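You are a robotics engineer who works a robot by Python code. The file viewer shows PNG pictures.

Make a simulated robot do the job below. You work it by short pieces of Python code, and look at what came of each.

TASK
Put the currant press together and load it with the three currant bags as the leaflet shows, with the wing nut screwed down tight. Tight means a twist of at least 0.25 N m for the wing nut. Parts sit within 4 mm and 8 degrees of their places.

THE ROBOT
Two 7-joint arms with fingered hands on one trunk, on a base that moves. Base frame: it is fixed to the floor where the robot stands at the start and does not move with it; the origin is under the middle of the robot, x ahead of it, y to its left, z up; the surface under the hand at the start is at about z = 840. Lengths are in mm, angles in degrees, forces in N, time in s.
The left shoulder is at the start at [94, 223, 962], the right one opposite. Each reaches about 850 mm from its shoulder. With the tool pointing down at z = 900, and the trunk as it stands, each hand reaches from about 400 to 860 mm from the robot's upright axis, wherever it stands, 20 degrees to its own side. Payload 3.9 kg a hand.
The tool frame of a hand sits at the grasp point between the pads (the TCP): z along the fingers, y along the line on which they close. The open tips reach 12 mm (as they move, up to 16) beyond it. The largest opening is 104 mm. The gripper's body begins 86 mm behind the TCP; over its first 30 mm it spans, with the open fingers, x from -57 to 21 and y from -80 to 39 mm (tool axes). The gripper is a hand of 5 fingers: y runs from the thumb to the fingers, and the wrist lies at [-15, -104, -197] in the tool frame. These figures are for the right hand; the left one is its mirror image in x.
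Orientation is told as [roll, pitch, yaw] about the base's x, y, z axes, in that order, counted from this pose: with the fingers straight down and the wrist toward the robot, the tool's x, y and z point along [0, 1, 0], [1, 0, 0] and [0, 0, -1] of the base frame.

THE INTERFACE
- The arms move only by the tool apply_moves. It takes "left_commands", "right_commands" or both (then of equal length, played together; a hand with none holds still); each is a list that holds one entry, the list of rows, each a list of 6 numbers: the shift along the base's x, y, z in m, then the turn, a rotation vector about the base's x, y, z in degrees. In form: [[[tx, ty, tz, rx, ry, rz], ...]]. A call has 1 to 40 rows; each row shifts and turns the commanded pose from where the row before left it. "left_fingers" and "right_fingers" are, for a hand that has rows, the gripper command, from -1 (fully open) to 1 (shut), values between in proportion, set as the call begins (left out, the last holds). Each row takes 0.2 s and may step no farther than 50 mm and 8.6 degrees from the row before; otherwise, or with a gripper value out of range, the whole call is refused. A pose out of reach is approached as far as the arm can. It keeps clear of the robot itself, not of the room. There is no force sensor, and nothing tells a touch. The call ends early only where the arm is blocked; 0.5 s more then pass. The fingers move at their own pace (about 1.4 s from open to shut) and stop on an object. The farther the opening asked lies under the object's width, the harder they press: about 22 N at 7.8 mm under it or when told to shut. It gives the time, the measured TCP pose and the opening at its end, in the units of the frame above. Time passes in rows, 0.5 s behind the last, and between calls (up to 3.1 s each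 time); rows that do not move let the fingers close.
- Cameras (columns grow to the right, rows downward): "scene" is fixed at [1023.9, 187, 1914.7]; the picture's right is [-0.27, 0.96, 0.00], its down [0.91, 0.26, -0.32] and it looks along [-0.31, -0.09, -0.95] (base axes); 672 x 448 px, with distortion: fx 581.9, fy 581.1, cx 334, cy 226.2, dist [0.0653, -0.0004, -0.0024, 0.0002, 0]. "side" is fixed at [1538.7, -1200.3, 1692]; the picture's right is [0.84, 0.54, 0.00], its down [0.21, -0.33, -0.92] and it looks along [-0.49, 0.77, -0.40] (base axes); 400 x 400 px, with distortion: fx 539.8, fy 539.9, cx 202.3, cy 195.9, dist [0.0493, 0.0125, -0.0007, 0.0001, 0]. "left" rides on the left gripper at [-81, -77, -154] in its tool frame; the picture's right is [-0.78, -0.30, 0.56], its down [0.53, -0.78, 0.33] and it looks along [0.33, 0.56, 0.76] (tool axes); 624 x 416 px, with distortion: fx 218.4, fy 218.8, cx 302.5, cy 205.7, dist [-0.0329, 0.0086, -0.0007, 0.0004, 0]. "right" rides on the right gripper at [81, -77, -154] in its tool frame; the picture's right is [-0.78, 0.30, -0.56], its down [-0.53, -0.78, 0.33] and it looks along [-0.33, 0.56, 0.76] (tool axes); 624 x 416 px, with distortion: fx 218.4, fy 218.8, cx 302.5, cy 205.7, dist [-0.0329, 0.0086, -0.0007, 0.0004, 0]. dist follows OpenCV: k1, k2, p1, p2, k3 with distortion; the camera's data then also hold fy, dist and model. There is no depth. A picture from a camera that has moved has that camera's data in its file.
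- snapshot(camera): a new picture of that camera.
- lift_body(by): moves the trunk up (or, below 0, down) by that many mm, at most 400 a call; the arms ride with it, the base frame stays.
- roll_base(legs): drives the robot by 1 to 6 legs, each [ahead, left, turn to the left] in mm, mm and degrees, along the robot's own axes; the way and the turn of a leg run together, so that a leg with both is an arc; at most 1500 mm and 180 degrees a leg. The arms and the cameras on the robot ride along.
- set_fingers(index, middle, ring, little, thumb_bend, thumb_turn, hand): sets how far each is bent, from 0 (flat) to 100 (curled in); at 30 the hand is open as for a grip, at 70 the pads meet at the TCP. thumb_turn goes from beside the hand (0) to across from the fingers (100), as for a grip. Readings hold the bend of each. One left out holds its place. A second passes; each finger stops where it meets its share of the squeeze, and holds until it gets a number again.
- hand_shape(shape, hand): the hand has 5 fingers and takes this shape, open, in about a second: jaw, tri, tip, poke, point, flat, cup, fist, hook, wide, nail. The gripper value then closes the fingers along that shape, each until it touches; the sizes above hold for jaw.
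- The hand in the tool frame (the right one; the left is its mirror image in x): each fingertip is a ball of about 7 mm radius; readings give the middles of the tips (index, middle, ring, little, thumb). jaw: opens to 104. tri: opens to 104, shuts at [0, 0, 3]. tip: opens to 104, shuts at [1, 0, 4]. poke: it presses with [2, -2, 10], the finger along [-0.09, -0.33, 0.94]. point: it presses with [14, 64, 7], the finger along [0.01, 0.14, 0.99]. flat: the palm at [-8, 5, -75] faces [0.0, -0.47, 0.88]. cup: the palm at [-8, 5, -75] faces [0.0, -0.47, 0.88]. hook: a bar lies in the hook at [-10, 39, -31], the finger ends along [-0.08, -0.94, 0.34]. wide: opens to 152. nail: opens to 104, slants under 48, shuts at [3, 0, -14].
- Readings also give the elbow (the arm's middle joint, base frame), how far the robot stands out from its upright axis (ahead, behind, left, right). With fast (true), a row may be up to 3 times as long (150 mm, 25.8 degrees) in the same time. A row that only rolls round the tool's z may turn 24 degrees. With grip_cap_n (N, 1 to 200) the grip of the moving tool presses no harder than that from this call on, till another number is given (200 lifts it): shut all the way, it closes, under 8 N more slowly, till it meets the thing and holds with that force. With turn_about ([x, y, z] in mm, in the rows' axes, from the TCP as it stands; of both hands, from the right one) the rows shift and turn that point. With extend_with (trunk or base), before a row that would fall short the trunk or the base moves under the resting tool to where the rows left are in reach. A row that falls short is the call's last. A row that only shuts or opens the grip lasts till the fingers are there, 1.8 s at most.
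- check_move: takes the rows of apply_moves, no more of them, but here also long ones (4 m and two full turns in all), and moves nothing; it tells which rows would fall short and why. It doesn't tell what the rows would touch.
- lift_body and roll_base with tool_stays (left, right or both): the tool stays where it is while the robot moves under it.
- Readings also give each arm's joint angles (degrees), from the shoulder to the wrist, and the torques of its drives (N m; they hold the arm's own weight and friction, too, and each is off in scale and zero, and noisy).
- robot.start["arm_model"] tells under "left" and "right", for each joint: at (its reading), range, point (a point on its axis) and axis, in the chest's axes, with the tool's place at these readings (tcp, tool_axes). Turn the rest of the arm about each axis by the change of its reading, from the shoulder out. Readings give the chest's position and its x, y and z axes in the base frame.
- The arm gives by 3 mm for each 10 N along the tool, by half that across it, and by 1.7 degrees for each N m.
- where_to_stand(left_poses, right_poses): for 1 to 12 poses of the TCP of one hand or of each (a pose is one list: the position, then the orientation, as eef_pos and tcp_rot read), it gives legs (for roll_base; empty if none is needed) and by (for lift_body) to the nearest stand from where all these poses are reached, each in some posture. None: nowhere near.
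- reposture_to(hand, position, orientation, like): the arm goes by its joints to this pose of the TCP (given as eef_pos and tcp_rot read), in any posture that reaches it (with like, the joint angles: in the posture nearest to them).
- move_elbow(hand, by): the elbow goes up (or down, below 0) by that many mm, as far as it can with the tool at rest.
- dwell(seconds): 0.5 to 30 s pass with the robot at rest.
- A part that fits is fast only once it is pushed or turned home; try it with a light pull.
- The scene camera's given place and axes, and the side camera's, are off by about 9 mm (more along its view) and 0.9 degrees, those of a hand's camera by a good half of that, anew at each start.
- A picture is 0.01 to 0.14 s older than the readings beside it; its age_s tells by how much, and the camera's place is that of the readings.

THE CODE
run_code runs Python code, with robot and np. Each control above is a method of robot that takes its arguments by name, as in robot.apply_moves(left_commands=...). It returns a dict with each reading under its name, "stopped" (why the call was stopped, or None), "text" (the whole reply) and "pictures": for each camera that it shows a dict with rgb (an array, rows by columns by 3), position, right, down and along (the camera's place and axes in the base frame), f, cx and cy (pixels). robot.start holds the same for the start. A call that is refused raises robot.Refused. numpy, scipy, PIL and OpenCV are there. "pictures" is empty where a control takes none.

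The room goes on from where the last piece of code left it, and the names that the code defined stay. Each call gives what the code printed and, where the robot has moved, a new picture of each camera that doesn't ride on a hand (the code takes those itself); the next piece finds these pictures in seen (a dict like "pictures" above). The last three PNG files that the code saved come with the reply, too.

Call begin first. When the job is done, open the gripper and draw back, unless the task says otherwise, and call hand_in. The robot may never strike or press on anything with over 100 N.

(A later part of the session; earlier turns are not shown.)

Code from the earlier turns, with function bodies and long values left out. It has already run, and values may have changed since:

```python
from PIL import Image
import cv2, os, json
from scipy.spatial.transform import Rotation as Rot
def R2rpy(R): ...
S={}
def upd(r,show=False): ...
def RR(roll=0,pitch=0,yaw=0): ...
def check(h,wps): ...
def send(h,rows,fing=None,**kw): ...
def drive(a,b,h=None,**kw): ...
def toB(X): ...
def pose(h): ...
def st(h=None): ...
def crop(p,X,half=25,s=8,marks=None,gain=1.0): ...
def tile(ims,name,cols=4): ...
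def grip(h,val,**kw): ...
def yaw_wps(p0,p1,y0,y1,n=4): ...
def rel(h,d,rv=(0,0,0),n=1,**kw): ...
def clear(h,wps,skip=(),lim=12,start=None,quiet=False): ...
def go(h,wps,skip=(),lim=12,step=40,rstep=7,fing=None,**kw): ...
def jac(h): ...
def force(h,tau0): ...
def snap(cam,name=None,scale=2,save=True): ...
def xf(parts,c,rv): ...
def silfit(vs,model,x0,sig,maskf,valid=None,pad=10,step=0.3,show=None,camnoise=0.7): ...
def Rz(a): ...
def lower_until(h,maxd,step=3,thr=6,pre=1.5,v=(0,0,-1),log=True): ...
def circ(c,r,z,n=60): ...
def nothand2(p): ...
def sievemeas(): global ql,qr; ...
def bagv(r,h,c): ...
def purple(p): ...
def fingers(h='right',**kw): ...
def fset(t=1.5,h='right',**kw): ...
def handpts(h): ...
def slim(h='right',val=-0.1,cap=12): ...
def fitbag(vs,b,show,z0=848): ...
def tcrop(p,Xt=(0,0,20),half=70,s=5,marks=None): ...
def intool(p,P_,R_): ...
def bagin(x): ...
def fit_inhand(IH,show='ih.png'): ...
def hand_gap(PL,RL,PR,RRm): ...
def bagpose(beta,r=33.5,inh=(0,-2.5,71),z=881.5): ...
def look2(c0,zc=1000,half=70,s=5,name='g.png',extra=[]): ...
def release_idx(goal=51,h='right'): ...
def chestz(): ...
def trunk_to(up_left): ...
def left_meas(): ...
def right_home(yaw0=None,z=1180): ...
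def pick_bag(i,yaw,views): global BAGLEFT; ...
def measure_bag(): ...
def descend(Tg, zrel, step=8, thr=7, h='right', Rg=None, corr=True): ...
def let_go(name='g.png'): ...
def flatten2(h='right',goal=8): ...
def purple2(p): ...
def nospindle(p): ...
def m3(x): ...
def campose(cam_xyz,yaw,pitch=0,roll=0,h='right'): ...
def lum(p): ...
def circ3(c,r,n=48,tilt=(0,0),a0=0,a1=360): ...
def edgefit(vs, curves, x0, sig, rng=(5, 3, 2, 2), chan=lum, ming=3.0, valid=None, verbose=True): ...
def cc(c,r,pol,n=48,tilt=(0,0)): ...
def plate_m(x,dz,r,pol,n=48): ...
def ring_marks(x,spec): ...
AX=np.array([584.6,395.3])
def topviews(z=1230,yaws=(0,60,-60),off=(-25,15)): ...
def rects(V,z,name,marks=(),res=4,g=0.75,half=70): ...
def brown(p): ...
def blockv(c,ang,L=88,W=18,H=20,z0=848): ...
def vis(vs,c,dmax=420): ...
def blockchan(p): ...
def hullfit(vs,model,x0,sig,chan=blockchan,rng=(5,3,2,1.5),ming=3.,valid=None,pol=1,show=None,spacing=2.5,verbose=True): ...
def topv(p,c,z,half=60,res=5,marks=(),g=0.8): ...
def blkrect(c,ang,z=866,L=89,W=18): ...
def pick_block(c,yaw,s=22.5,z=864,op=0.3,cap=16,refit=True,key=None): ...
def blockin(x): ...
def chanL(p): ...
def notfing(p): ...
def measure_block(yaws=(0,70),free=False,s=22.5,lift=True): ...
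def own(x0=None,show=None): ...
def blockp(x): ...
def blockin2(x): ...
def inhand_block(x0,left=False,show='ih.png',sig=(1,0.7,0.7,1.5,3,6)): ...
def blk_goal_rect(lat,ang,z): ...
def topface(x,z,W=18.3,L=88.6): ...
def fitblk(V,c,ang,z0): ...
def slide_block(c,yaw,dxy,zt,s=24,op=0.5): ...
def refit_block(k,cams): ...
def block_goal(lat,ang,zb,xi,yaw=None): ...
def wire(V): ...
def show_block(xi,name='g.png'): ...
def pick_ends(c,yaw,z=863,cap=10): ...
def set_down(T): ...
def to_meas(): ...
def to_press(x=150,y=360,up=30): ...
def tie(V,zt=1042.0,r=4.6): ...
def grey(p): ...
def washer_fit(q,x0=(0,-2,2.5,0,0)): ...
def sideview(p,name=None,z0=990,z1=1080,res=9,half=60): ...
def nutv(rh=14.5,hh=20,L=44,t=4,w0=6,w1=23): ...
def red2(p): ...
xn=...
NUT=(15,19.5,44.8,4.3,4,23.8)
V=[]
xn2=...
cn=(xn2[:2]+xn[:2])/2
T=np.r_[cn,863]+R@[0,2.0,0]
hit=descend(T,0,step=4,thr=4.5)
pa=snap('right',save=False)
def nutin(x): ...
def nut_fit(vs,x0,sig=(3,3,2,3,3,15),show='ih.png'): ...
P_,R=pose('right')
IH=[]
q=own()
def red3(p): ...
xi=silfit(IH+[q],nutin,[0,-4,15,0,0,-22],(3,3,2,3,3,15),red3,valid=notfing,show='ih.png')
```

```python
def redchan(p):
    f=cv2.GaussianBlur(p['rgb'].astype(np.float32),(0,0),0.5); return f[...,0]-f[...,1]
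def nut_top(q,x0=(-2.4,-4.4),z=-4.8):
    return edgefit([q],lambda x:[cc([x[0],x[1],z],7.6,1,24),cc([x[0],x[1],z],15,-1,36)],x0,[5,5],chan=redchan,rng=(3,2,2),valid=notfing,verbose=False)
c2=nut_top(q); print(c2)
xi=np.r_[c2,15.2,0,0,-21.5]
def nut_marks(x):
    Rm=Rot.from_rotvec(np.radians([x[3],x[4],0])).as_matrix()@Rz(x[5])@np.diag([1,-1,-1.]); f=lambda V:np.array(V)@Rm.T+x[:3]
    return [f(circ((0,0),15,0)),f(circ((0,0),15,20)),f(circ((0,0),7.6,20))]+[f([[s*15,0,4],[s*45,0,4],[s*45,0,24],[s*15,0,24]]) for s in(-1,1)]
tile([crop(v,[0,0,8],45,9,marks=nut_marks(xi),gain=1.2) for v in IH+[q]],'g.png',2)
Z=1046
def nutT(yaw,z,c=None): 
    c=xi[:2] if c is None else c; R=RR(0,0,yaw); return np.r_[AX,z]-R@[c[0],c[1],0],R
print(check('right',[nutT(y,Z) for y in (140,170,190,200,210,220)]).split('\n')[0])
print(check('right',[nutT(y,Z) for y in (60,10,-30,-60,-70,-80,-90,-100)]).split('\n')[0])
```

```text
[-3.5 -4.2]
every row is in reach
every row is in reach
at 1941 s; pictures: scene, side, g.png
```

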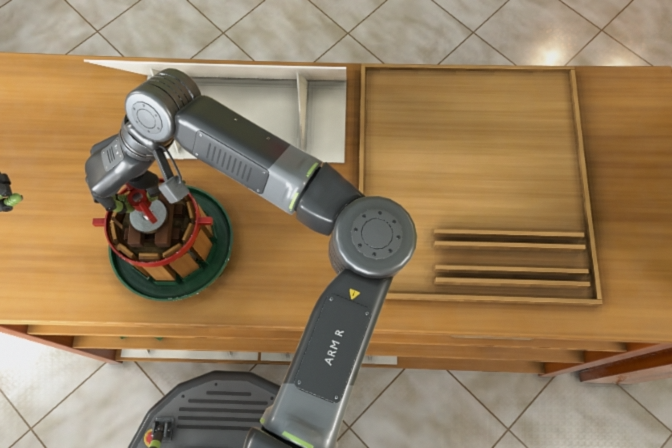

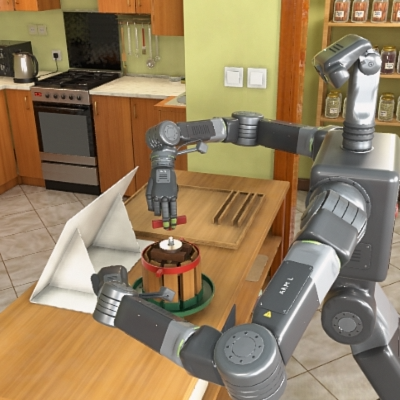

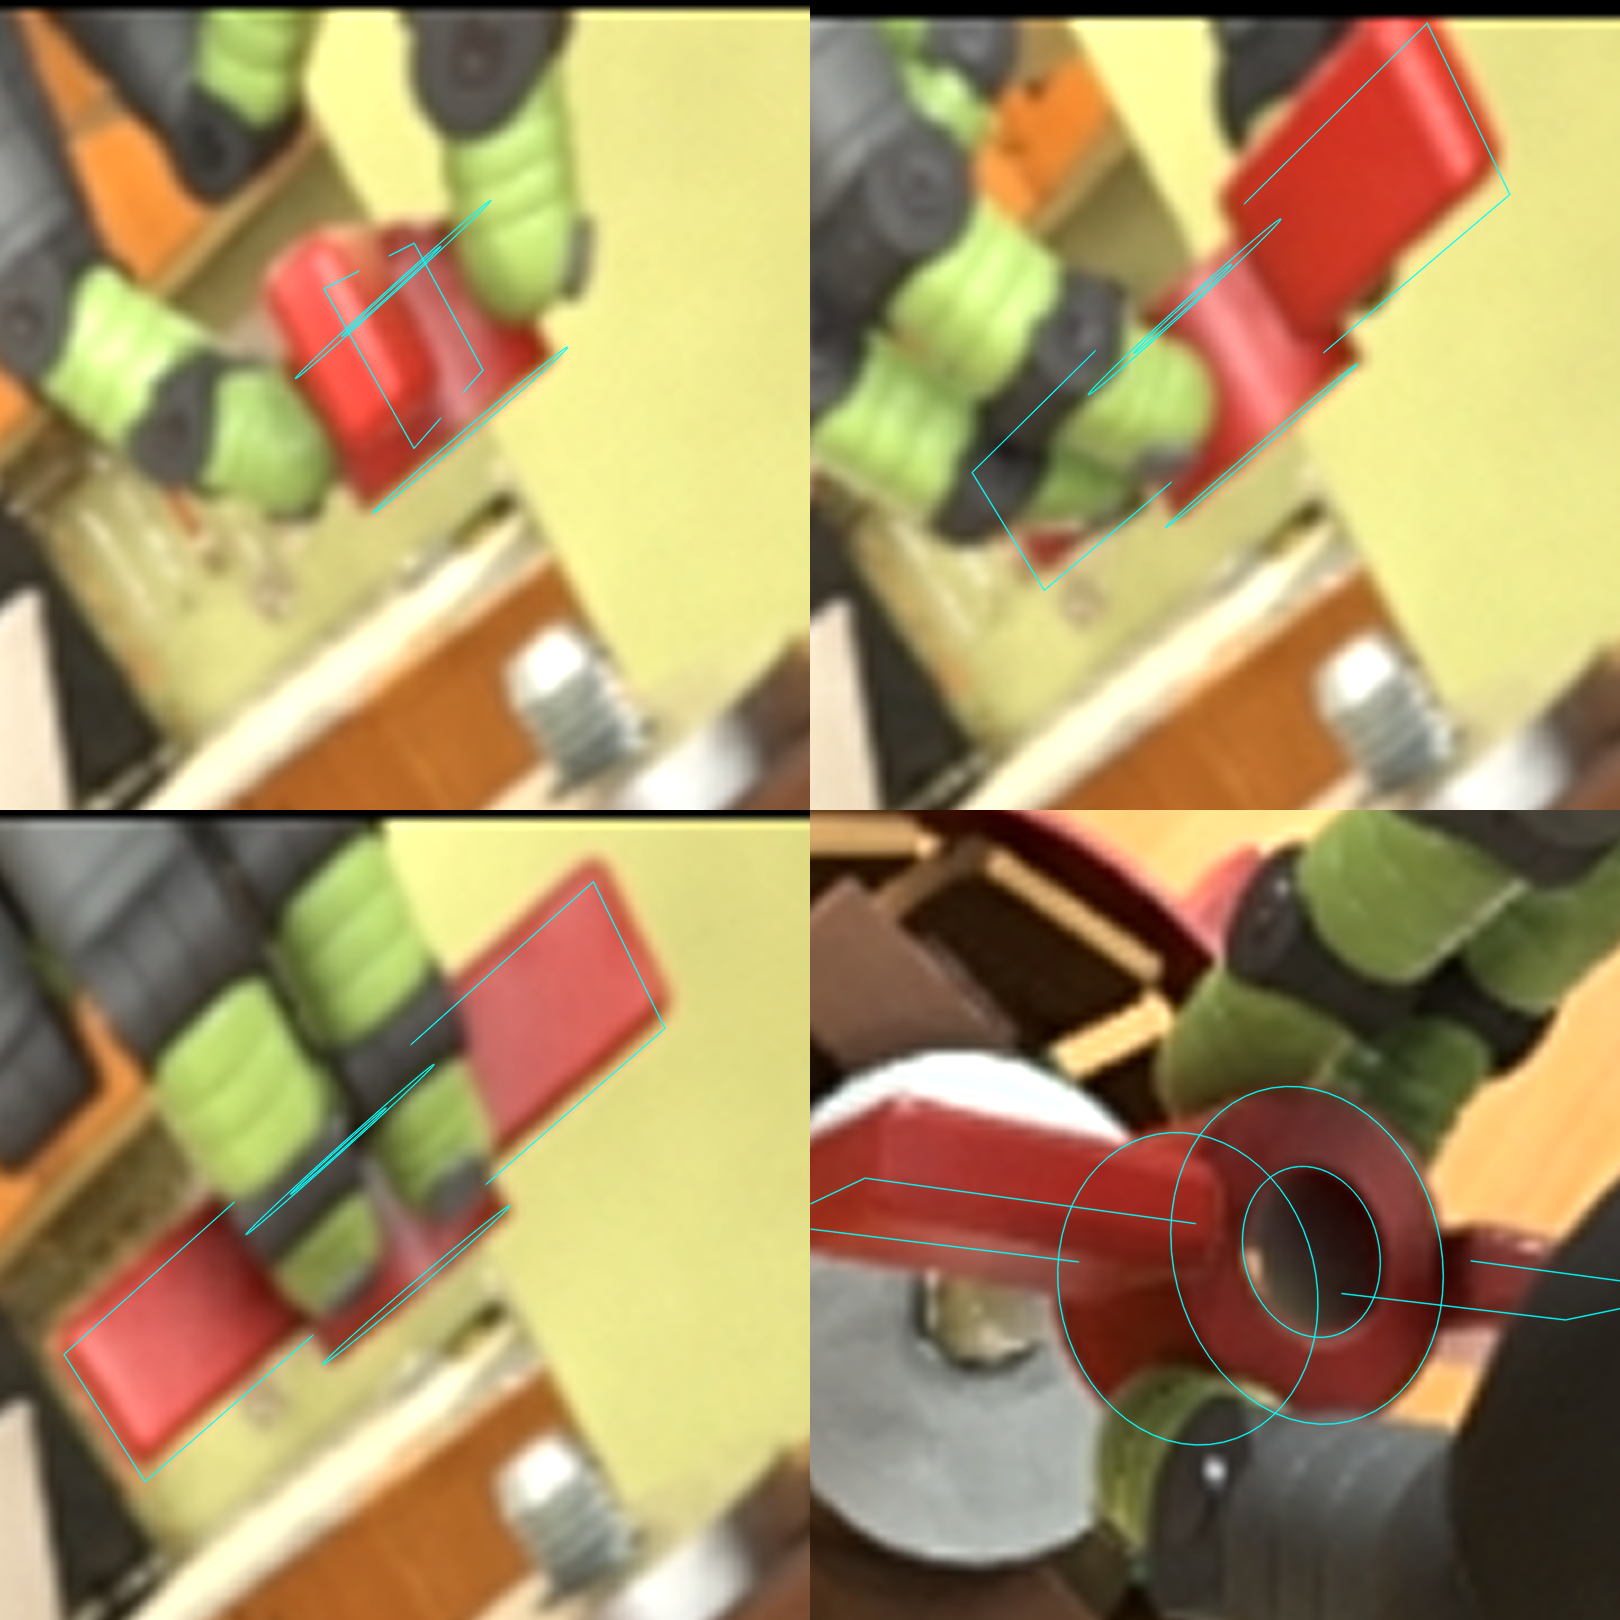

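```python
xi=np.array([-3.0,-3.8,14.8,0,0,-21.5])
PLft=pose('left'); print([round(hand_gap(*PLft,*nutT(y,1040))) for y in range(-100,221,40)])
print(clear('right',[nutT(y,1036) for y in range(200,-101,-30)],start=nutT(200,1036),skip=('spindle','basket'),lim=45))
go('right',[nutT(y,1085)+(20,) for y in (140,170,200)],rstep=5,skip=('spindle',))
Tb,Rb=nutT(200,1035+14.8)
hit=descend(Tb,10,step=4,thr=4)
pl=snap('left',save=False); a=sideview(pl,z0=1005,z1=1085,res=7); q=own(); print(nut_top(q))
Image.fromarray(np.hstack([a,crop(q,[0,0,12],40,7,marks=nut_marks(xi)[:3])])).save('g.png'); st('right')
```

```text
[140, 142, 151, 163, 148, 148, 149, 157, 164]
True
[(29.4, 0.2), (24.8, 1.0), (21.1, 0.7), (16.8, 1.3), (12.7, -0.1), (9.9, 1.7)] xy err [-0.3  0.4]
[-4.9 -3.2]
right pos [ 582.   391.5 1059.7] rot [  -0.2    0.1 -160.4] open 19.9 q [96.6, -3.4, -100.0, 54.2, 124.8, -114.3, -138.9] elb [ 487.4  196.4 1277.9]
base [154.  378.9   0. ] trunk [-361.0, 31.0] t 1950.4
at 1950 s; pictures: scene, side, g.png
```

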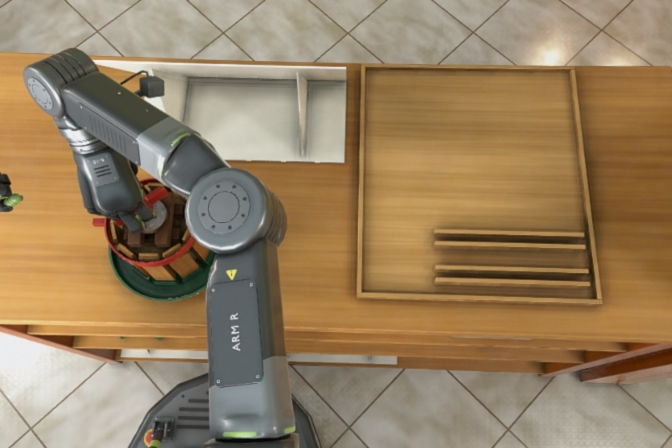

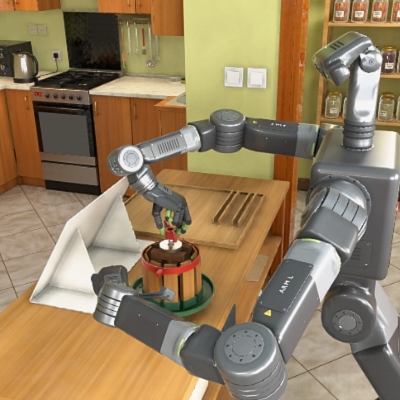

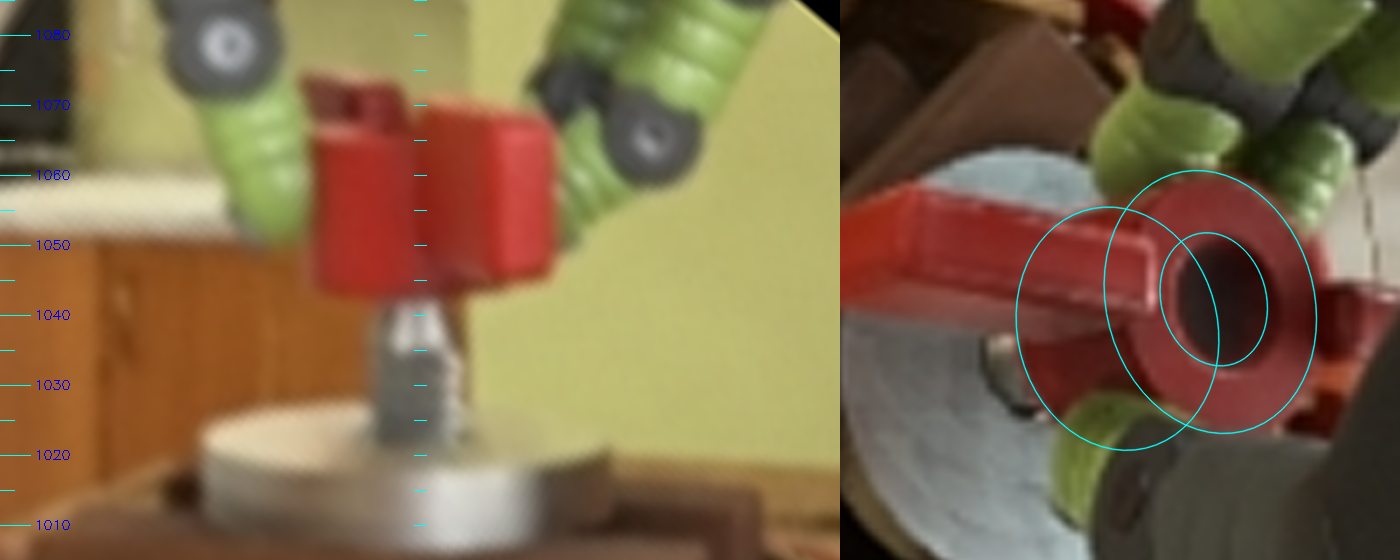

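```python
T0,_=nutT(200,0); xi[:2]=[-4.5,-3.5]; T1,_=nutT(200,0); rel('right',T1-T0,n=2); Tb,Rb=nutT(200,1035+14.8)
hit,dz=lower_until('right',22,step=1.5,thr=4.0,pre=1.5); print(hit,pose('right')[0]-Tb,S['right_fingertips'],S['right_opening'])
pl=snap('left',save=False); a=sideview(pl,z0=1005,z1=1085,res=7); q=own(); print(nut_top(q,xi[:2]))
Image.fromarray(np.hstack([a,crop(q,[0,0,12],40,7,marks=nut_marks(xi)[:3])])).save('g.png')
```

```text
[(3.0, 2.2, -0.0), (4.5, 5.6, -1.2), (6.0, 5.3, 0.4), (7.5, 6.0, 1.5), (9.0, 9.0, -0.6), (10.5, 9.0, 1.2), (12.0, 9.4, 4.6)]
True [-0.4  1.3  0.7] [[8.8, 9.1, 3.1], [-9.1, 14.6, 4.1], [-24.2, -3.9, -64.2], [-37.6, -5.6, -70.0], [-1.7, -22.3, 2.6]] 20.4
[-6.5 -2.8]
at 1955 s; pictures: scene, side, g.png
```

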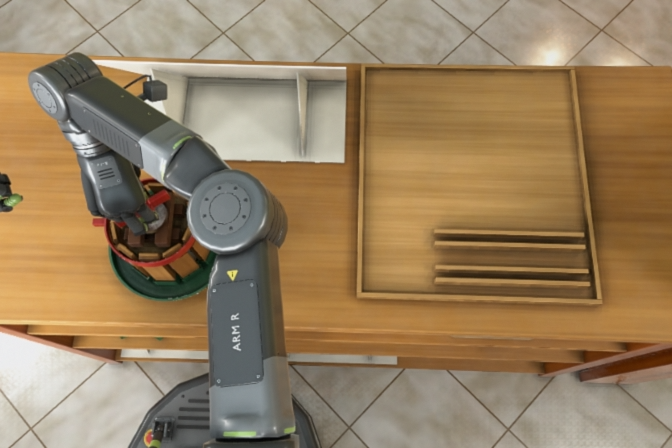

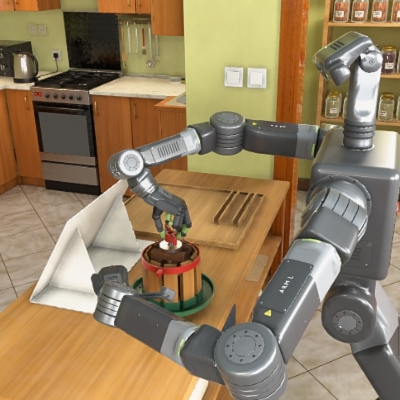

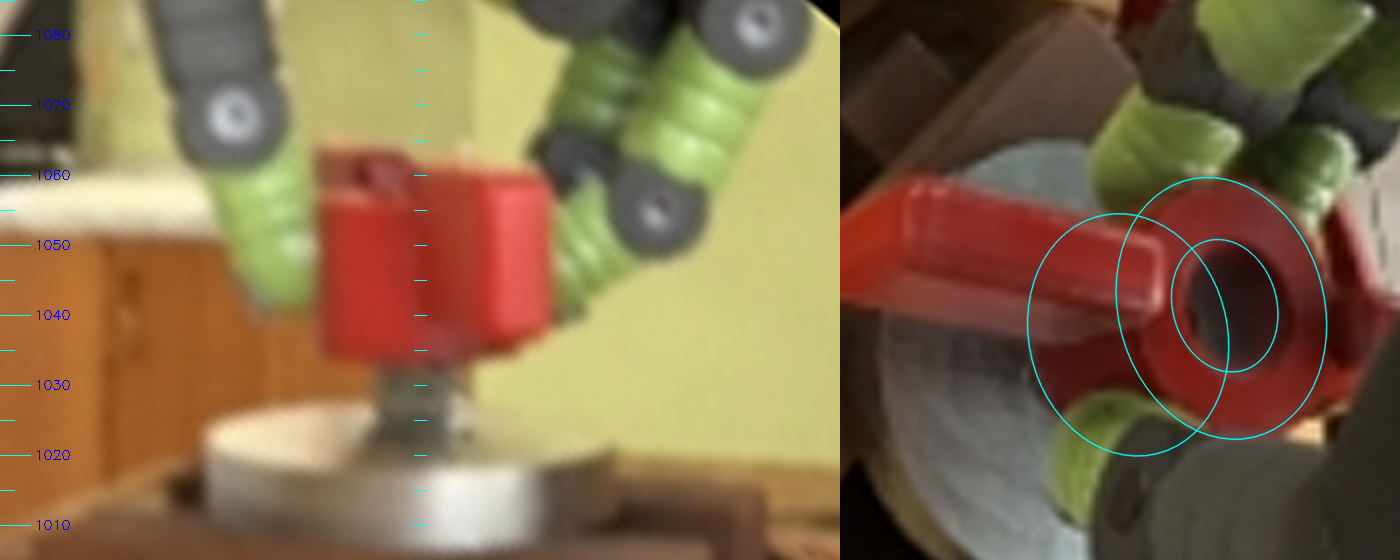

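```python
YAW=200.; CN=xi[:2].copy()
def turn(deg,pitch=3.0,step=5,h='right',**kw):
    global YAW
    n=int(np.ceil(abs(deg)/step)); d=deg/n; rows=[]
    for i in range(n):
        o0=-(RR(0,0,YAW)@[*CN,0]); YAW+=d; o1=-(RR(0,0,YAW)@[*CN,0])
        rows.append(list(map(float,np.r_[toB(o1-o0+[0,0,pitch*d/360])/1000,toB(np.array([0,0,d]))])))
    return send(h,rows,**kw)
def status(tag=''):
    p,R=pose('right'); y=R2rpy(R)[2]; dy=(y-YAW+180)%360-180; c=R.T@(np.r_[AX,p[2]]-p)
    print(tag,'YAW',round(YAW),'dyaw',round(dy,1),'z',round(p[2],1),'axis in tool',c[:2],'open',S['right_opening'],'tips',[S['right_fingertips'][i][:2] for i in(0,1,4)])
ims=[]
for i in range(6):
    r=turn(-45); status(); ims.append(sideview(snap('left',save=False),z0=1010,z1=1075,res=6,half=50))
    if r.get('stopped'): break
tile(ims,'g.png',3)
```

```text
YAW 155 dyaw -0.2 z 1049.6 axis in tool [-5.1 -4.2] open 19.4 tips [[8.3, 10.7], [-8.2, 15.7], [-0.2, -21.6]]
 YAW 110 dyaw -0.3 z 1048.2 axis in tool [-3.9 -2.8] open 19.8 tips [[8.3, 10.7], [-8.2, 15.7], [-0.2, -21.6]]
 YAW 65 dyaw -0.1 z 1048.1 axis in tool [-5.6 -3.7] open 20.4 tips [[8.3, 10.7], [-8.2, 15.7], [0.1, -22.0]]
 YAW 20 dyaw -0.3 z 1048.9 axis in tool [-4.3 -3.6] open 20.2 tips [[9.4, 9.5], [-9.6, 14.7], [-0.1, -22.2]]
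 YAW -25 dyaw -0.4 z 1046.7 axis in tool [-4.3 -3. ] open 20.2 tips [[8.5, 9.0], [-9.6, 14.7], [-1.6, -22.3]]
 YAW -70 dyaw -0.3 z 1048.0 axis in tool [-5.  -2.6] open 20.2 tips [[8.7, 10.2], [-8.1, 14.4], [-1.6, -22.3]]
at 1969 s; pictures: scene, side, g.png
```

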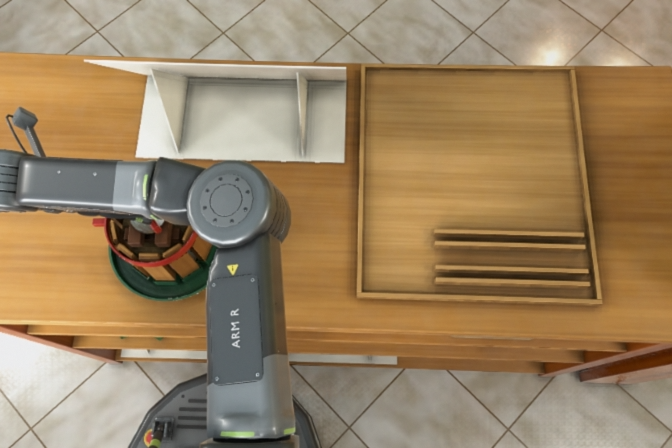

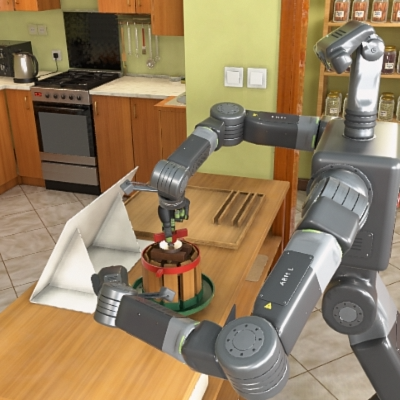

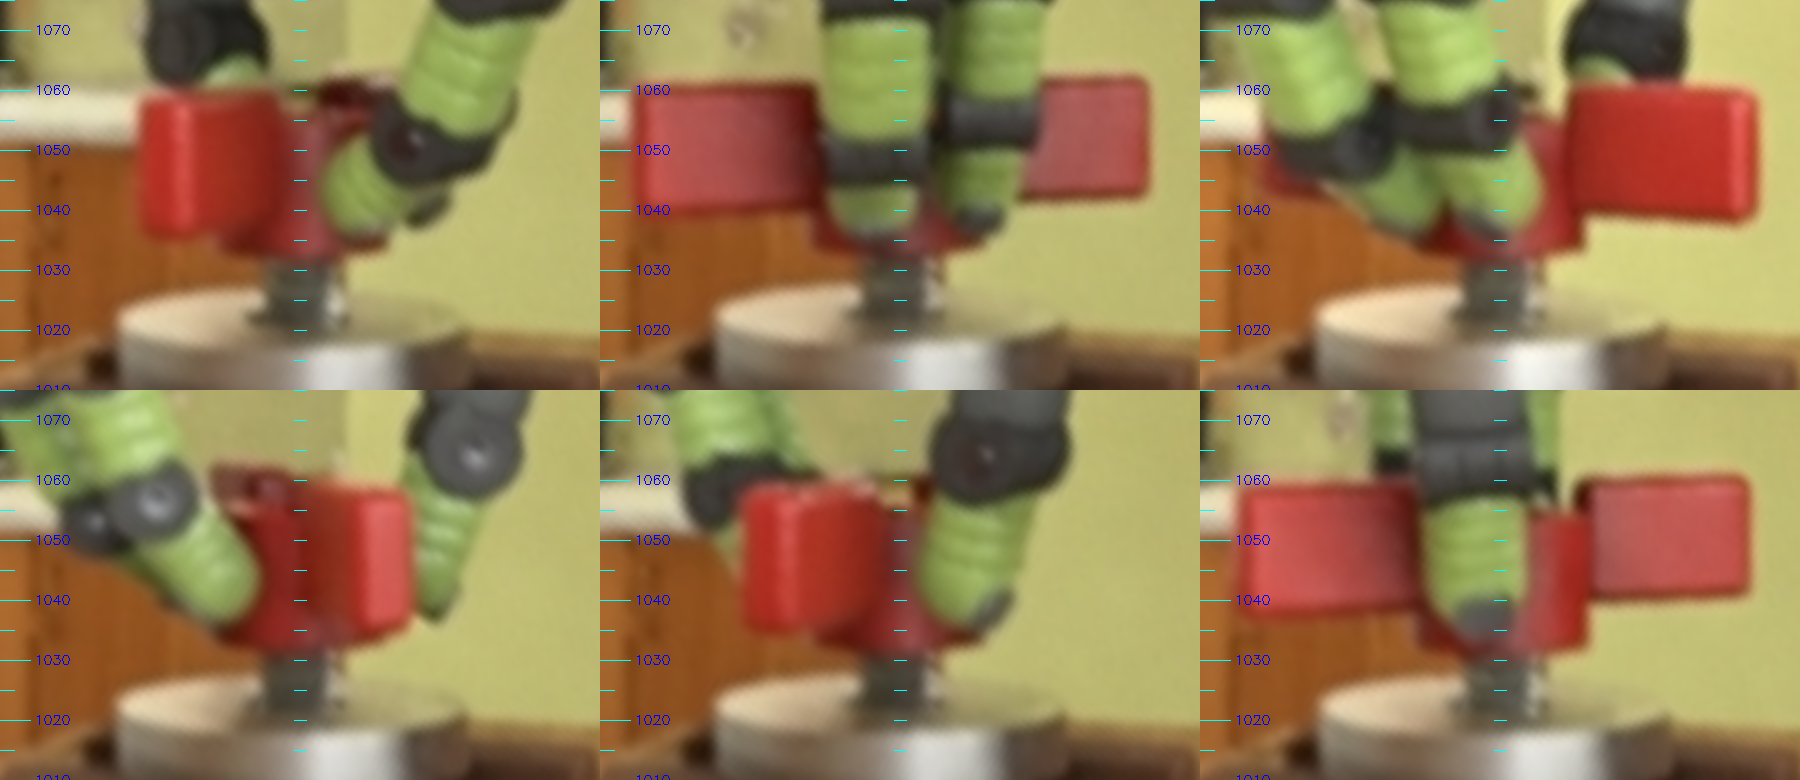

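```python
rel('right',[0,0,1.5]); t0=np.array(S['right_joint torques']); z0=pose('right')[0][2]
for i in range(3):
    rel('right',[0,0,1.2]); print(round(pose('right')[0][2]-z0,1),force('right',t0))
a=sideview(snap('left',save=False),z0=1010,z1=1075,res=6,half=50)
rel('right',[0,0,-3.6]); grip('right',0.12); upd(robot.dwell(seconds=0.5)); print(S['right_opening'])
rel('right',[0,0,30],n=4)
b=sideview(snap('left',save=False),z0=1010,z1=1075,res=6,half=50)
q=snap('right',save=False)
def nut_world(q,zb,ang,show=None):
    # wing angle of the nut on the spindle from the right camera
    def m(x): return xf(nutv(15,20,45,4.5,6,26.5),[x[1],x[2],zb],[0,0,x[0]])
    x=silfit([q],m,[ang,*AX],[30,1,1],red3,valid=notfing,show=show,pad=6); return x
print(nut_world(q,1033,41.5,'f0.png'))
tile([a,b],'g.png',2)
```

```text
0.4 [-0.4  0.1 -2.2]
0.7 [-1.3  1.1 -5.4]
3.2 [-0.4  0.7 -6.6]
45.6
[ 37.3 582.7 395.9]
at 1974 s; pictures: scene, side, f0.png, g.png
```

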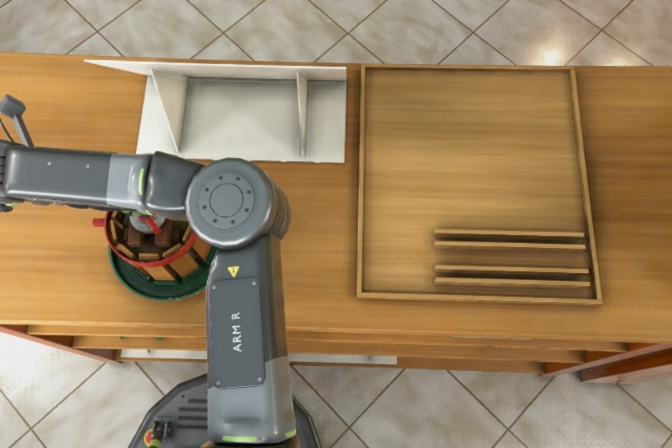

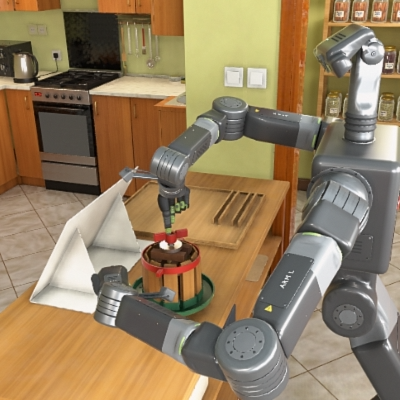

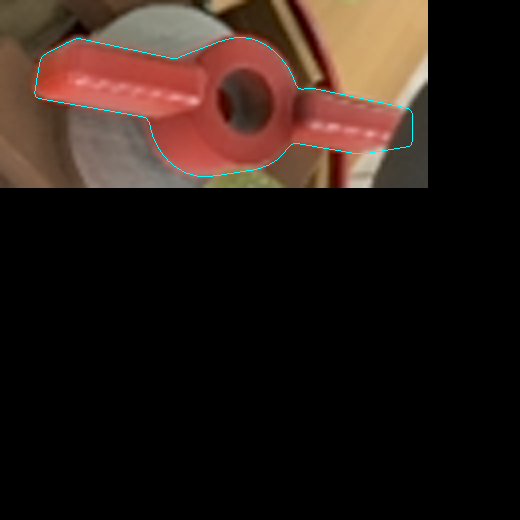

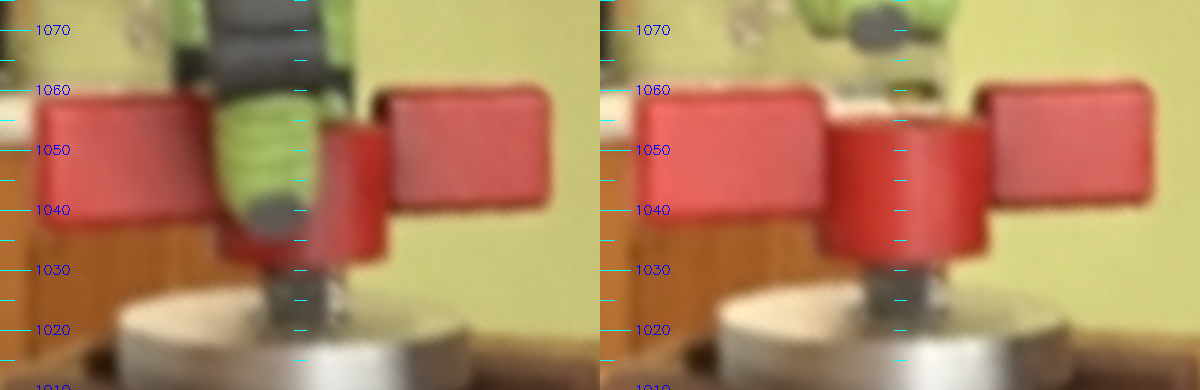

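```python
WING=38.0; ZB=1033.3; CN=np.array([0.,-2.5]); LOG=[]
def wingtop(pl):
    im=sideview(pl,z0=1010,z1=1075,res=6,half=50).astype(float); r=np.clip((0.66-(im[...,1]+3)/(im[...,0]+3))/0.2,0,1)
    col=r[:,470:510].mean(1); zs=1075-np.arange(len(col))/6; k=np.where(col>0.5)[0]; return (zs[k[0]]+zs[k[-1]])/2 if len(k) else None
def regrip(lo=95,cap=14,rel_ang=110,op=0.12):
    global YAW
    ps=(WING-rel_ang-lo)%180+lo; y0=YAW; zt=ZB+14.8
    n=int(np.ceil(abs(ps-y0)/40))+1
    go('right',[nutT(y,zt+30,CN)+(25,) for y in np.linspace(y0,ps,n+1)[1:]],rstep=8,skip=('spindle','basket')); YAW=ps
    Tg,Rg=nutT(ps,zt,CN)
    if descend(Tg,0,step=7,thr=5): raise Exception('contact')
    grip('right',1,grip_cap_n=cap); upd(robot.dwell(seconds=0.7)); status('gripped')
    if not 15<S['right_opening']<27: raise Exception('grip')
def letgo(op=0.12):
    global WING,ZB
    grip('right',op); upd(robot.dwell(seconds=0.4)); rel('right',[0,0,30],n=3)
    q=snap('right',save=False); pl=snap('left',save=False)
    w=nut_world(q,ZB,YAW+111)[0]; WING=w; return pl
ims=[]
for s in range(3):
    regrip(); r=turn(-180,step=6); ZB-=1.5; status('turned'); pl=letgo(); print('wing',round(WING,1),'mid z',wingtop(pl)); ims.append(sideview(pl,z0=1010,z1=1075,res=6,half=50))
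tile(ims,'g.png',3)
```

```text
[(21.8, 0.3), (15.0, 2.1), (7.7, 1.0), (1.1, 0.1), (0.0, -0.5)] xy err [ 0.8 -1.1]
gripped YAW 108 dyaw 0.1 z 1048.1 axis in tool [ 1.  -1.1] open 21.7 tips [[8.9, 16.8], [-8.8, 15.2], [-0.1, -21.4]]
turned YAW -72 dyaw 0.2 z 1045.3 axis in tool [ 1.2 -3.4] open 21.2 tips [[9.3, 14.8], [-9.9, 14.5], [-0.1, -21.4]]
Traceback (most recent call last):
  File "code191", line 21, in <module>
    regrip(); r=turn(-180,step=6); ZB-=1.5; status('turned'); pl=letgo(); print('wing',round(WING,1),'mid z',wingtop(pl)); ims.append(sideview(pl,z0=1010,z1=1075,res=6,half=50))
                                                                 ~~~~~^^
  File "code191", line 16, in letgo
    grip('right',op); upd(robot.dwell(seconds=0.4)); rel('right',[0,0,30],n=3)
                          ~~~~~~~~~~~^^^^^^^^^^^^^
Refused: 0.4 is not a number from 0.5 to 30
at 1993 s; pictures: scene, side
```

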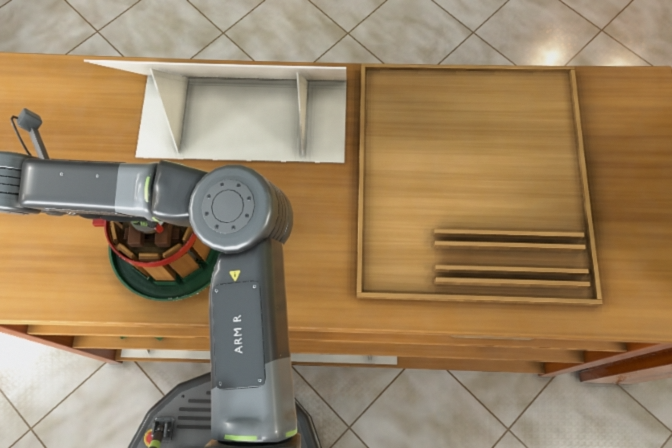

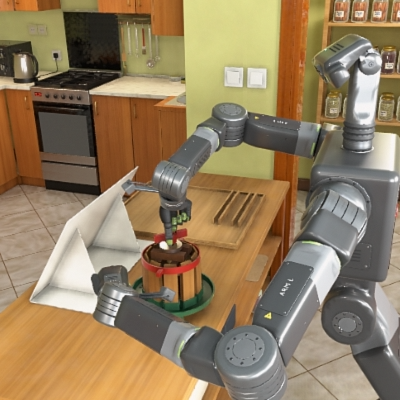

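```python
def letgo(op=0.12):
    global WING,ZB
    grip('right',op); upd(robot.dwell(seconds=0.5)); rel('right',[0,0,30],n=3)
    q=snap('right',save=False); pl=snap('left',save=False)
    w=nut_world(q,ZB,YAW+111)[0]; WING=w; return pl
pl=letgo(); print('wing',round(WING,1),'mid z',wingtop(pl)); ims=[sideview(pl,z0=1010,z1=1075,res=6,half=50)]
for s in range(2):
    regrip(); r=turn(-180,step=6); ZB-=1.5; status('turned'); pl=letgo(); print('wing',round(WING,1),'mid z',wingtop(pl)); ims.append(sideview(pl,z0=1010,z1=1075,res=6,half=50))
tile(ims,'g.png',3)
```

```text
wing 43.0 mid z 1049.3333333333333
[(23.1, -0.7), (15.2, -2.4), (7.3, -1.3), (-1.7, -0.4)] xy err [0.5 0.9]
gripped YAW 113 dyaw 0.2 z 1044.7 axis in tool [ 0.5 -3.1] open 18.7 tips [[9.2, 14.1], [-9.2, 15.1], [0.1, -21.8]]
turned YAW -67 dyaw -0.0 z 1044.5 axis in tool [ 0.1 -2.2] open 17.8 tips [[9.2, 14.1], [-9.2, 15.1], [-0.3, -20.9]]
wing 44.7 mid z 1047.8333333333333
[(20.4, 0.9), (12.0, 0.0), (6.3, -1.1), (-0.8, 0.6)] xy err [-0.4 -0.5]
gripped YAW 115 dyaw -0.2 z 1043.4 axis in tool [-1.8 -3.2] open 21.5 tips [[9.0, 14.2], [-8.2, 15.3], [-0.5, -21.1]]
turned YAW -65 dyaw 0.1 z 1043.6 axis in tool [ 0.3 -0.6] open 21.0 tips [[9.4, 15.3], [-8.6, 16.2], [-0.5, -21.1]]
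wing 47.0 mid z 1046.75
at 2037 s; pictures: scene, side, g.png
```

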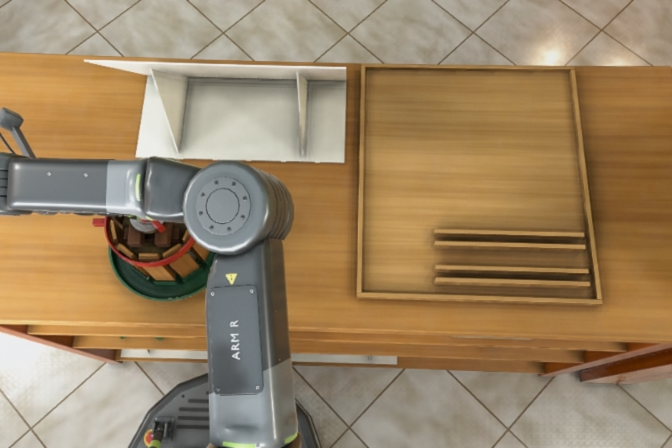

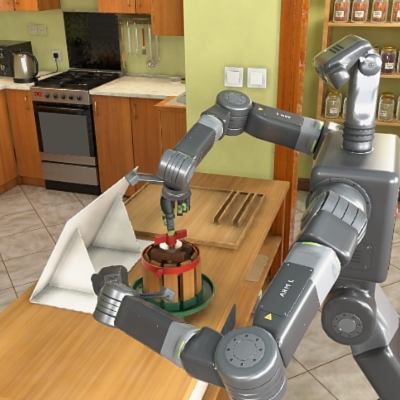

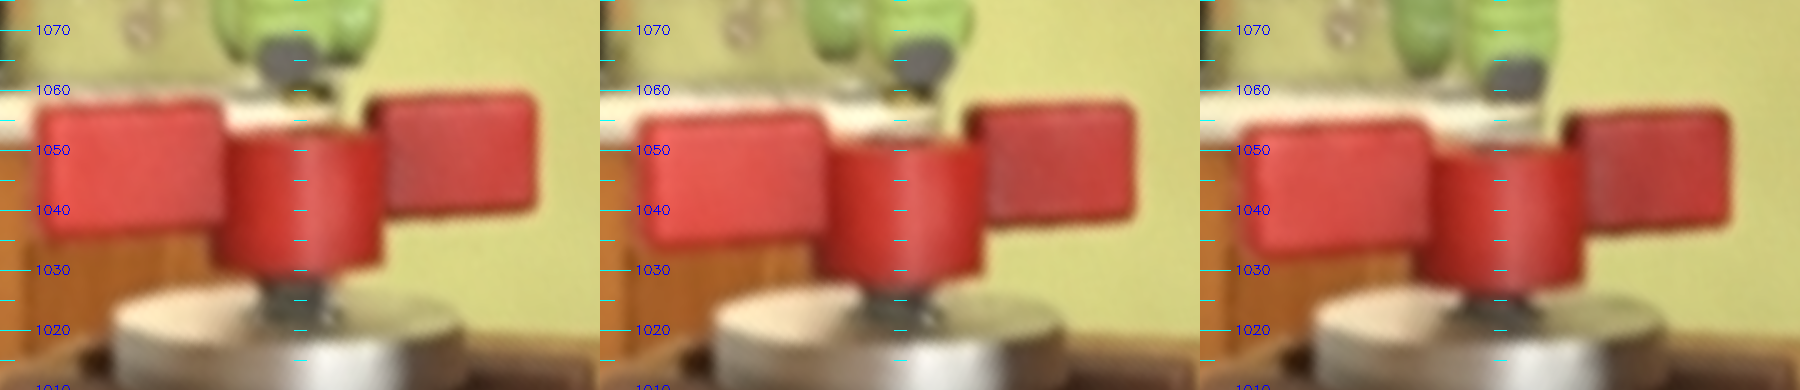

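```python
def rec(): 
    p,R=pose('right'); return dict(yaw=YAW,q=np.array(S['right_joint angles']),tau=np.array(S['right_joint torques']),J=jac('right'),p=p,R=R,tips=np.array(S['right_fingertips']),op=S['right_opening'])
def turn_log(total,step=15,pitch=3.0):
    L=[]
    for i in range(int(round(abs(total)/step))):
        r=turn(-step,pitch=pitch,step=5); L.append(rec())
        if r.get('stopped'): break
    return L
ims=[]
for s in range(3):
    regrip(); LOG.append(turn_log(180)); ZB-=1.45; status('turned'); pl=letgo(); print('wing',round(WING,1),'mid z',wingtop(pl)); ims.append(sideview(pl,z0=1010,z1=1075,res=6,half=50))
tile(ims,'g.png',3)
np.set_printoptions(linewidth=200)
for L in LOG[-2:]:
    for d in L: print(round(d['yaw']),d['q'],np.array2string(d['tau'],precision=2))
```

```text
[(18.9, -0.2), (15.0, -0.6), (5.7, -0.1), (0.7, -0.2)] xy err [0.1 0.2]
gripped YAW 117 dyaw -0.3 z 1044.6 axis in tool [ 0.2 -2.3] open 19.7 tips [[8.7, 14.9], [-9.3, 15.2], [0.0, -20.5]]
turned YAW -63 dyaw 0.1 z 1043.9 axis in tool [-0.1 -2.5] open 18.7 tips [[7.6, 15.4], [-8.1, 14.4], [-1.2, -20.7]]
wing 54.9 mid z 1045.8333333333335
[(19.6, -0.1), (13.2, 0.8), (6.8, 0.8), (-2.0, 0.6)] xy err [0.2 0.3]
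gripped YAW 125 dyaw -0.1 z 1040.4 axis in tool [ 0.1 -2.7] open 19.7 tips [[8.0, 14.6], [-9.9, 15.7], [0.0, -20.8]]
turned YAW -55 dyaw -0.3 z 1040.5 axis in tool [-0.5 -2.9] open 19.0 tips [[9.4, 13.6], [-9.2, 14.7], [-1.2, -20.4]]
wing 58.9 mid z 1044.75
[(19.6, -0.3), (14.6, 0.3), (6.6, 0.9), (0.2, 1.4)] xy err [0.1 0.7]
gripped YAW 129 dyaw 0.3 z 1040.7 axis in tool [ 0.5 -3. ] open 20.1 tips [[9.5, 15.3], [-8.6, 15.1], [0.0, -22.1]]
turned YAW -51 dyaw 0.2 z 1039.2 axis in tool [ 0.9 -3.5] open 17.8 tips [[8.5, 15.4], [-8.9, 13.9], [0.2, -21.2]]
wing 64.0 mid z None
110 [ 91.2  24.  -91.8  86.7 120.1 -64.4 -54.3] [17.53 -0.54  9.91 -1.77  0.56  0.66 -0.11]
95 [ 94.5  27.4 -96.   94.1 114.  -53.8 -35.9] [18.    1.08  9.58 -1.73  0.27  0.87 -0.12]
80 [  98.6   29.2 -101.   100.9  103.4  -45.4  -12.9] [17.12  0.84  9.6  -1.96 -0.1   1.04  0.02]
65 [ 105.    28.7 -107.8  106.5   90.2  -40.2   15.2] [16.59 -1.1   9.91 -2.76 -0.18  1.15  0.05]
50 [ 107.4   27.4 -109.7  110.9   74.6  -43.8   43.7] [16.15 -0.7   9.43 -2.5  -0.35  0.75  0.11]
35 [ 108.6   24.8 -109.8  113.7   65.4  -52.6   66.7] [16.11  0.08  9.43 -3.26 -0.77  0.23  0.05]
20 [ 108.4   21.3 -108.7  114.7   61.4  -63.7   84.5] [15.82  0.57  9.2  -2.94 -1.1   0.01  0.11]
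5 [ 108.4   16.6 -108.6  113.4   62.4  -73.7   99.5] [15.67  0.56  8.62 -3.05 -1.07 -0.36  0.13]
-10 [ 108.6   11.8 -108.3  110.3   66.4  -82.6  112.2] [16.85  1.7   8.5  -3.6  -1.25 -1.1   0.06]
-25 [ 107.6    7.3 -107.2  105.3   71.5  -91.4  123.4] [16.77  1.8   8.31 -3.1  -1.14 -1.   -0.02]
-40 [ 107.1    3.3 -106.7   99.5   77.5  -98.1  133.9] [17.17  2.32  7.46 -3.62 -1.05 -1.72  0.01]
-55 [ 105.3    0.  -105.6   92.6   83.1 -104.5  144.2] [17.89  2.34  8.36 -3.06 -1.21 -1.18  0.03]
114 [ 88.9  22.5 -89.1  84.1 119.6 -68.7 -58.4] [16.45  0.1   8.3  -1.08  0.62  0.34 -0.02]
99 [ 90.3  26.3 -92.   91.4 113.5 -58.3 -41.4] [16.21 -0.22  8.46 -1.06  0.43  0.31 -0.07]
84 [ 93.2  29.  -96.   98.4 103.7 -49.6 -19.7] [15.65  0.01  9.12 -1.33  0.14  0.65 -0.1 ]
69 [  98.9   29.7 -102.2  104.7   91.2  -43.7    6.7] [14.84 -0.09  8.36 -1.88  0.02  0.53  0.01]
54 [ 101.2   29.2 -104.4  109.5   75.7  -45.7   34.4] [16.63 -0.01  9.12 -2.4  -0.81  0.43 -0.16]
39 [ 101.4   27.3 -104.7  112.9   64.1  -53.5   58.2] [16.47  0.83  8.77 -2.48 -0.81  0.13 -0.11]
24 [ 100.9   23.8 -103.7  114.3   58.1  -65.    77. ] [15.43  0.5   8.42 -2.92 -1.31 -0.13  0.09]
9 [ 102.2   19.6 -103.7  113.8   58.4  -75.1   92.4] [15.89  1.01  7.89 -3.01 -1.39 -0.74 -0.01]
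-6 [ 101.5   14.9 -102.6  111.2   60.4  -85.7  105.8] [15.99  1.13  8.55 -2.71 -1.5  -0.64  0.11]
-21 [ 100.7   10.2 -102.2  107.    64.1  -94.5  118.4] [15.62  0.77  8.18 -2.04 -1.15 -0.86  0.05]
-36 [  99.2    5.9 -100.8  101.    68.7 -102.7  129. ] [16.61  1.12  7.84 -2.72 -1.34 -1.02  0.12]
-51 [ 103.5    1.4 -104.6   94.6   79.4 -104.2  141. ] [16.12  2.49  6.65 -2.95 -1.15 -1.32  0.06]
at 2117 s; pictures: scene, side, g.png
```

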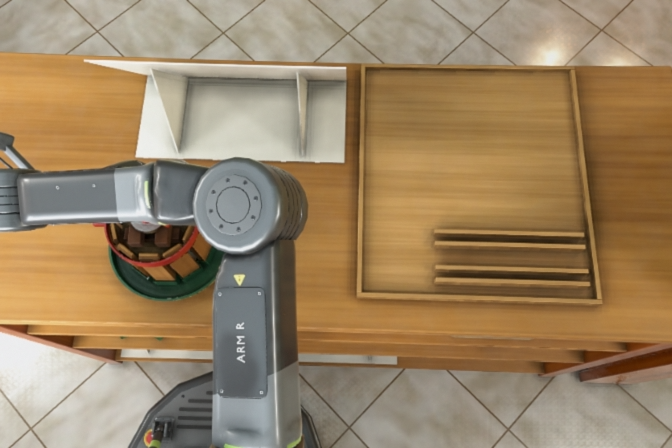

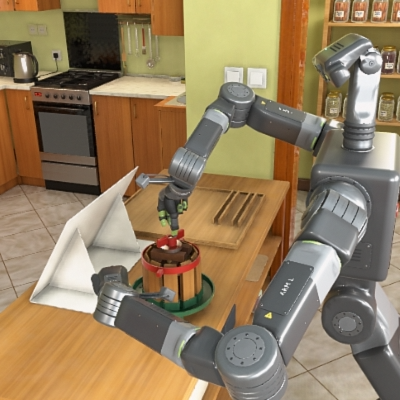

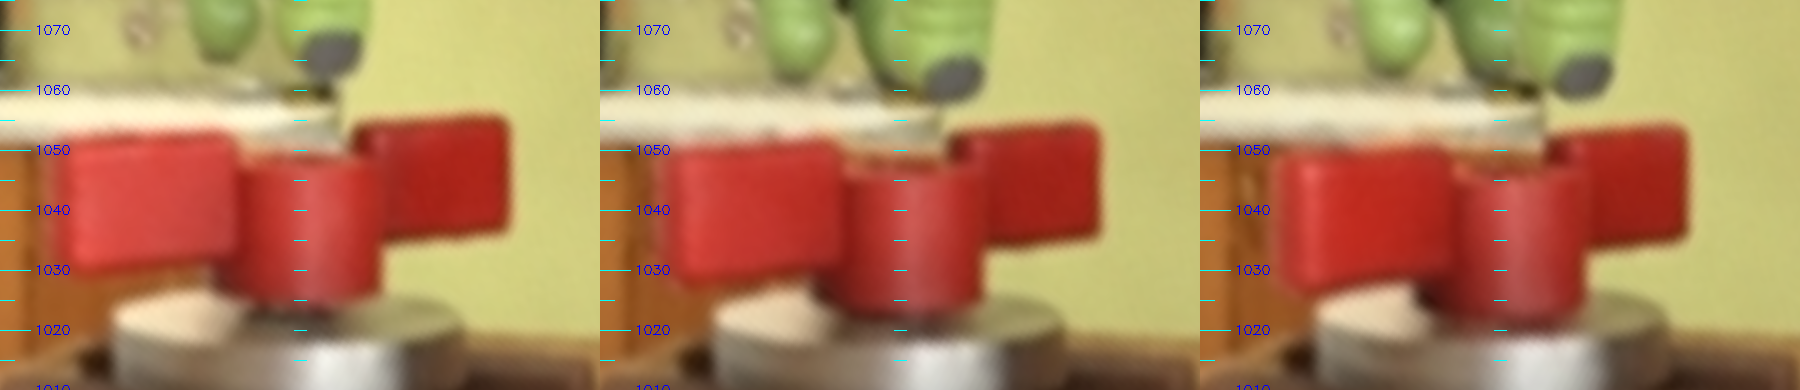

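```python
np.set_printoptions(precision=3)
d=LOG[-1][5]; J=d['J']; print('J7 axis (tool)',d['R'].T@J[3:,6],' force lever (tool, m)',d['R'].T@J[:3,6])
for j in (4,5): print(j,d['R'].T@J[3:,j],d['R'].T@J[:3,j])
allL=sum(LOG,[]); t7=np.array([d['tau'][6] for d in allL]); y=np.array([d['yaw'] for d in allL]); print(t7.mean(),t7.std(),np.polyfit(y,t7,1),[np.mean([d['tau'][6] for d in L]) for L in LOG])
np.set_printoptions(precision=1)
print(np.round([[d['tau'][6] for d in L] for L in LOG],2).tolist())
```

```text
J7 axis (tool) [0.    0.605 0.797]  force lever (tool, m) [ 0.035  0.012 -0.009]
4 [0.683 0.697 0.217] [ 0.114 -0.131  0.061]
5 [-0.527  0.677 -0.514] [ 0.187  0.096 -0.066]
0.026944444444444444 0.08154138160210586 [-0.001  0.05 ] [np.float64(0.05666666666666667), np.float64(0.026666666666666672), np.float64(-0.0025000000000000022)]
[[-0.01, -0.04, 0.05, 0.07, -0.04, 0.12, 0.05, 0.0, 0.11, 0.17, 0.05, 0.15], [-0.11, -0.12, 0.02, 0.05, 0.11, 0.05, 0.11, 0.13, 0.06, -0.02, 0.01, 0.03], [-0.02, -0.07, -0.1, 0.01, -0.16, -0.11, 0.09, -0.01, 0.11, 0.05, 0.12, 0.06]]
at 2117 s; pictures: none, as the robot has not moved
```

```python
REF=snap('left',save=False); REFS=robot.snapshot(camera='scene')['pictures']['scene']['rgb']
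def turn_watch(total,step=10,thr=0.3,pitch=2.9):
    L=[]; hit=False
    for i in range(int(round(abs(total)/step))):
        r=turn(-step,pitch=pitch,step=5); L.append(rec())
        if r.get('stopped') or L[-1]['tau'][6]>thr+0.12 or (len(L)>1 and np.mean([d['tau'][6] for d in L[-2:]])>thr): hit=True; break
    print([(round(d['yaw']),round(float(d['tau'][6]),2)) for d in L]); return hit,L
ims=[]; ZB=1024.8
for s in range(2):
    regrip(cap=18); y0=YAW; hit,L=turn_watch(180,step=12 if s==0 else 10); LOG.append(L); ZB-=2.9*(y0-YAW)/360; status('turned')
    if hit: break
    pl=letgo(); print('wing',round(WING,1)); ims.append(sideview(pl,z0=1000,z1=1065,res=6,half=50))
if hit: ims.append(sideview(snap('left',save=False),z0=1000,z1=1065,res=6,half=50))
tile(ims,'g.png',2)
```

```text
[(17.9, 0.0), (12.3, -0.0), (5.3, 0.2), (-0.6, 0.1)] xy err [ 0.5 -1. ]
gripped YAW 134 dyaw 0.2 z 1039.2 axis in tool [-0.3 -1.4] open 19.7 tips [[9.0, 16.4], [-9.8, 15.1], [0.3, -20.2]]
[(122, 0.02), (110, 0.15), (98, 0.06), (86, 0.12), (74, 0.12), (62, 0.03), (50, 0.03), (38, 0.03), (26, 0.13), (14, 0.13), (2, 0.1), (-10, 0.14), (-22, 0.18), (-34, 0.18), (-46, 0.26)]
turned YAW -46 dyaw 0.8 z 1038.6 axis in tool [ 0.9 -1.4] open 18.3 tips [[7.3, 14.7], [-8.9, 15.3], [-1.9, -20.8]]
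wing 80.8
[(20.0, -0.9), (11.8, -0.8), (5.3, -0.7), (1.3, -0.2), (0.6, -0.6)] xy err [2.4 0.4]
gripped YAW 151 dyaw -0.3 z 1039.1 axis in tool [ 2.2 -0.3] open 19.1 tips [[9.1, 16.4], [-8.0, 14.6], [0.0, -19.5]]
[(141, -0.04), (131, 0.01), (121, 0.21), (111, 0.26), (101, 0.34)]
turned YAW 101 dyaw 0.9 z 1037.2 axis in tool [-0.4 -2.6] open 17.7 tips [[8.5, 12.4], [-7.5, 17.0], [-5.8, -20.4]]
at 2163 s; pictures: scene, side, g.png
```

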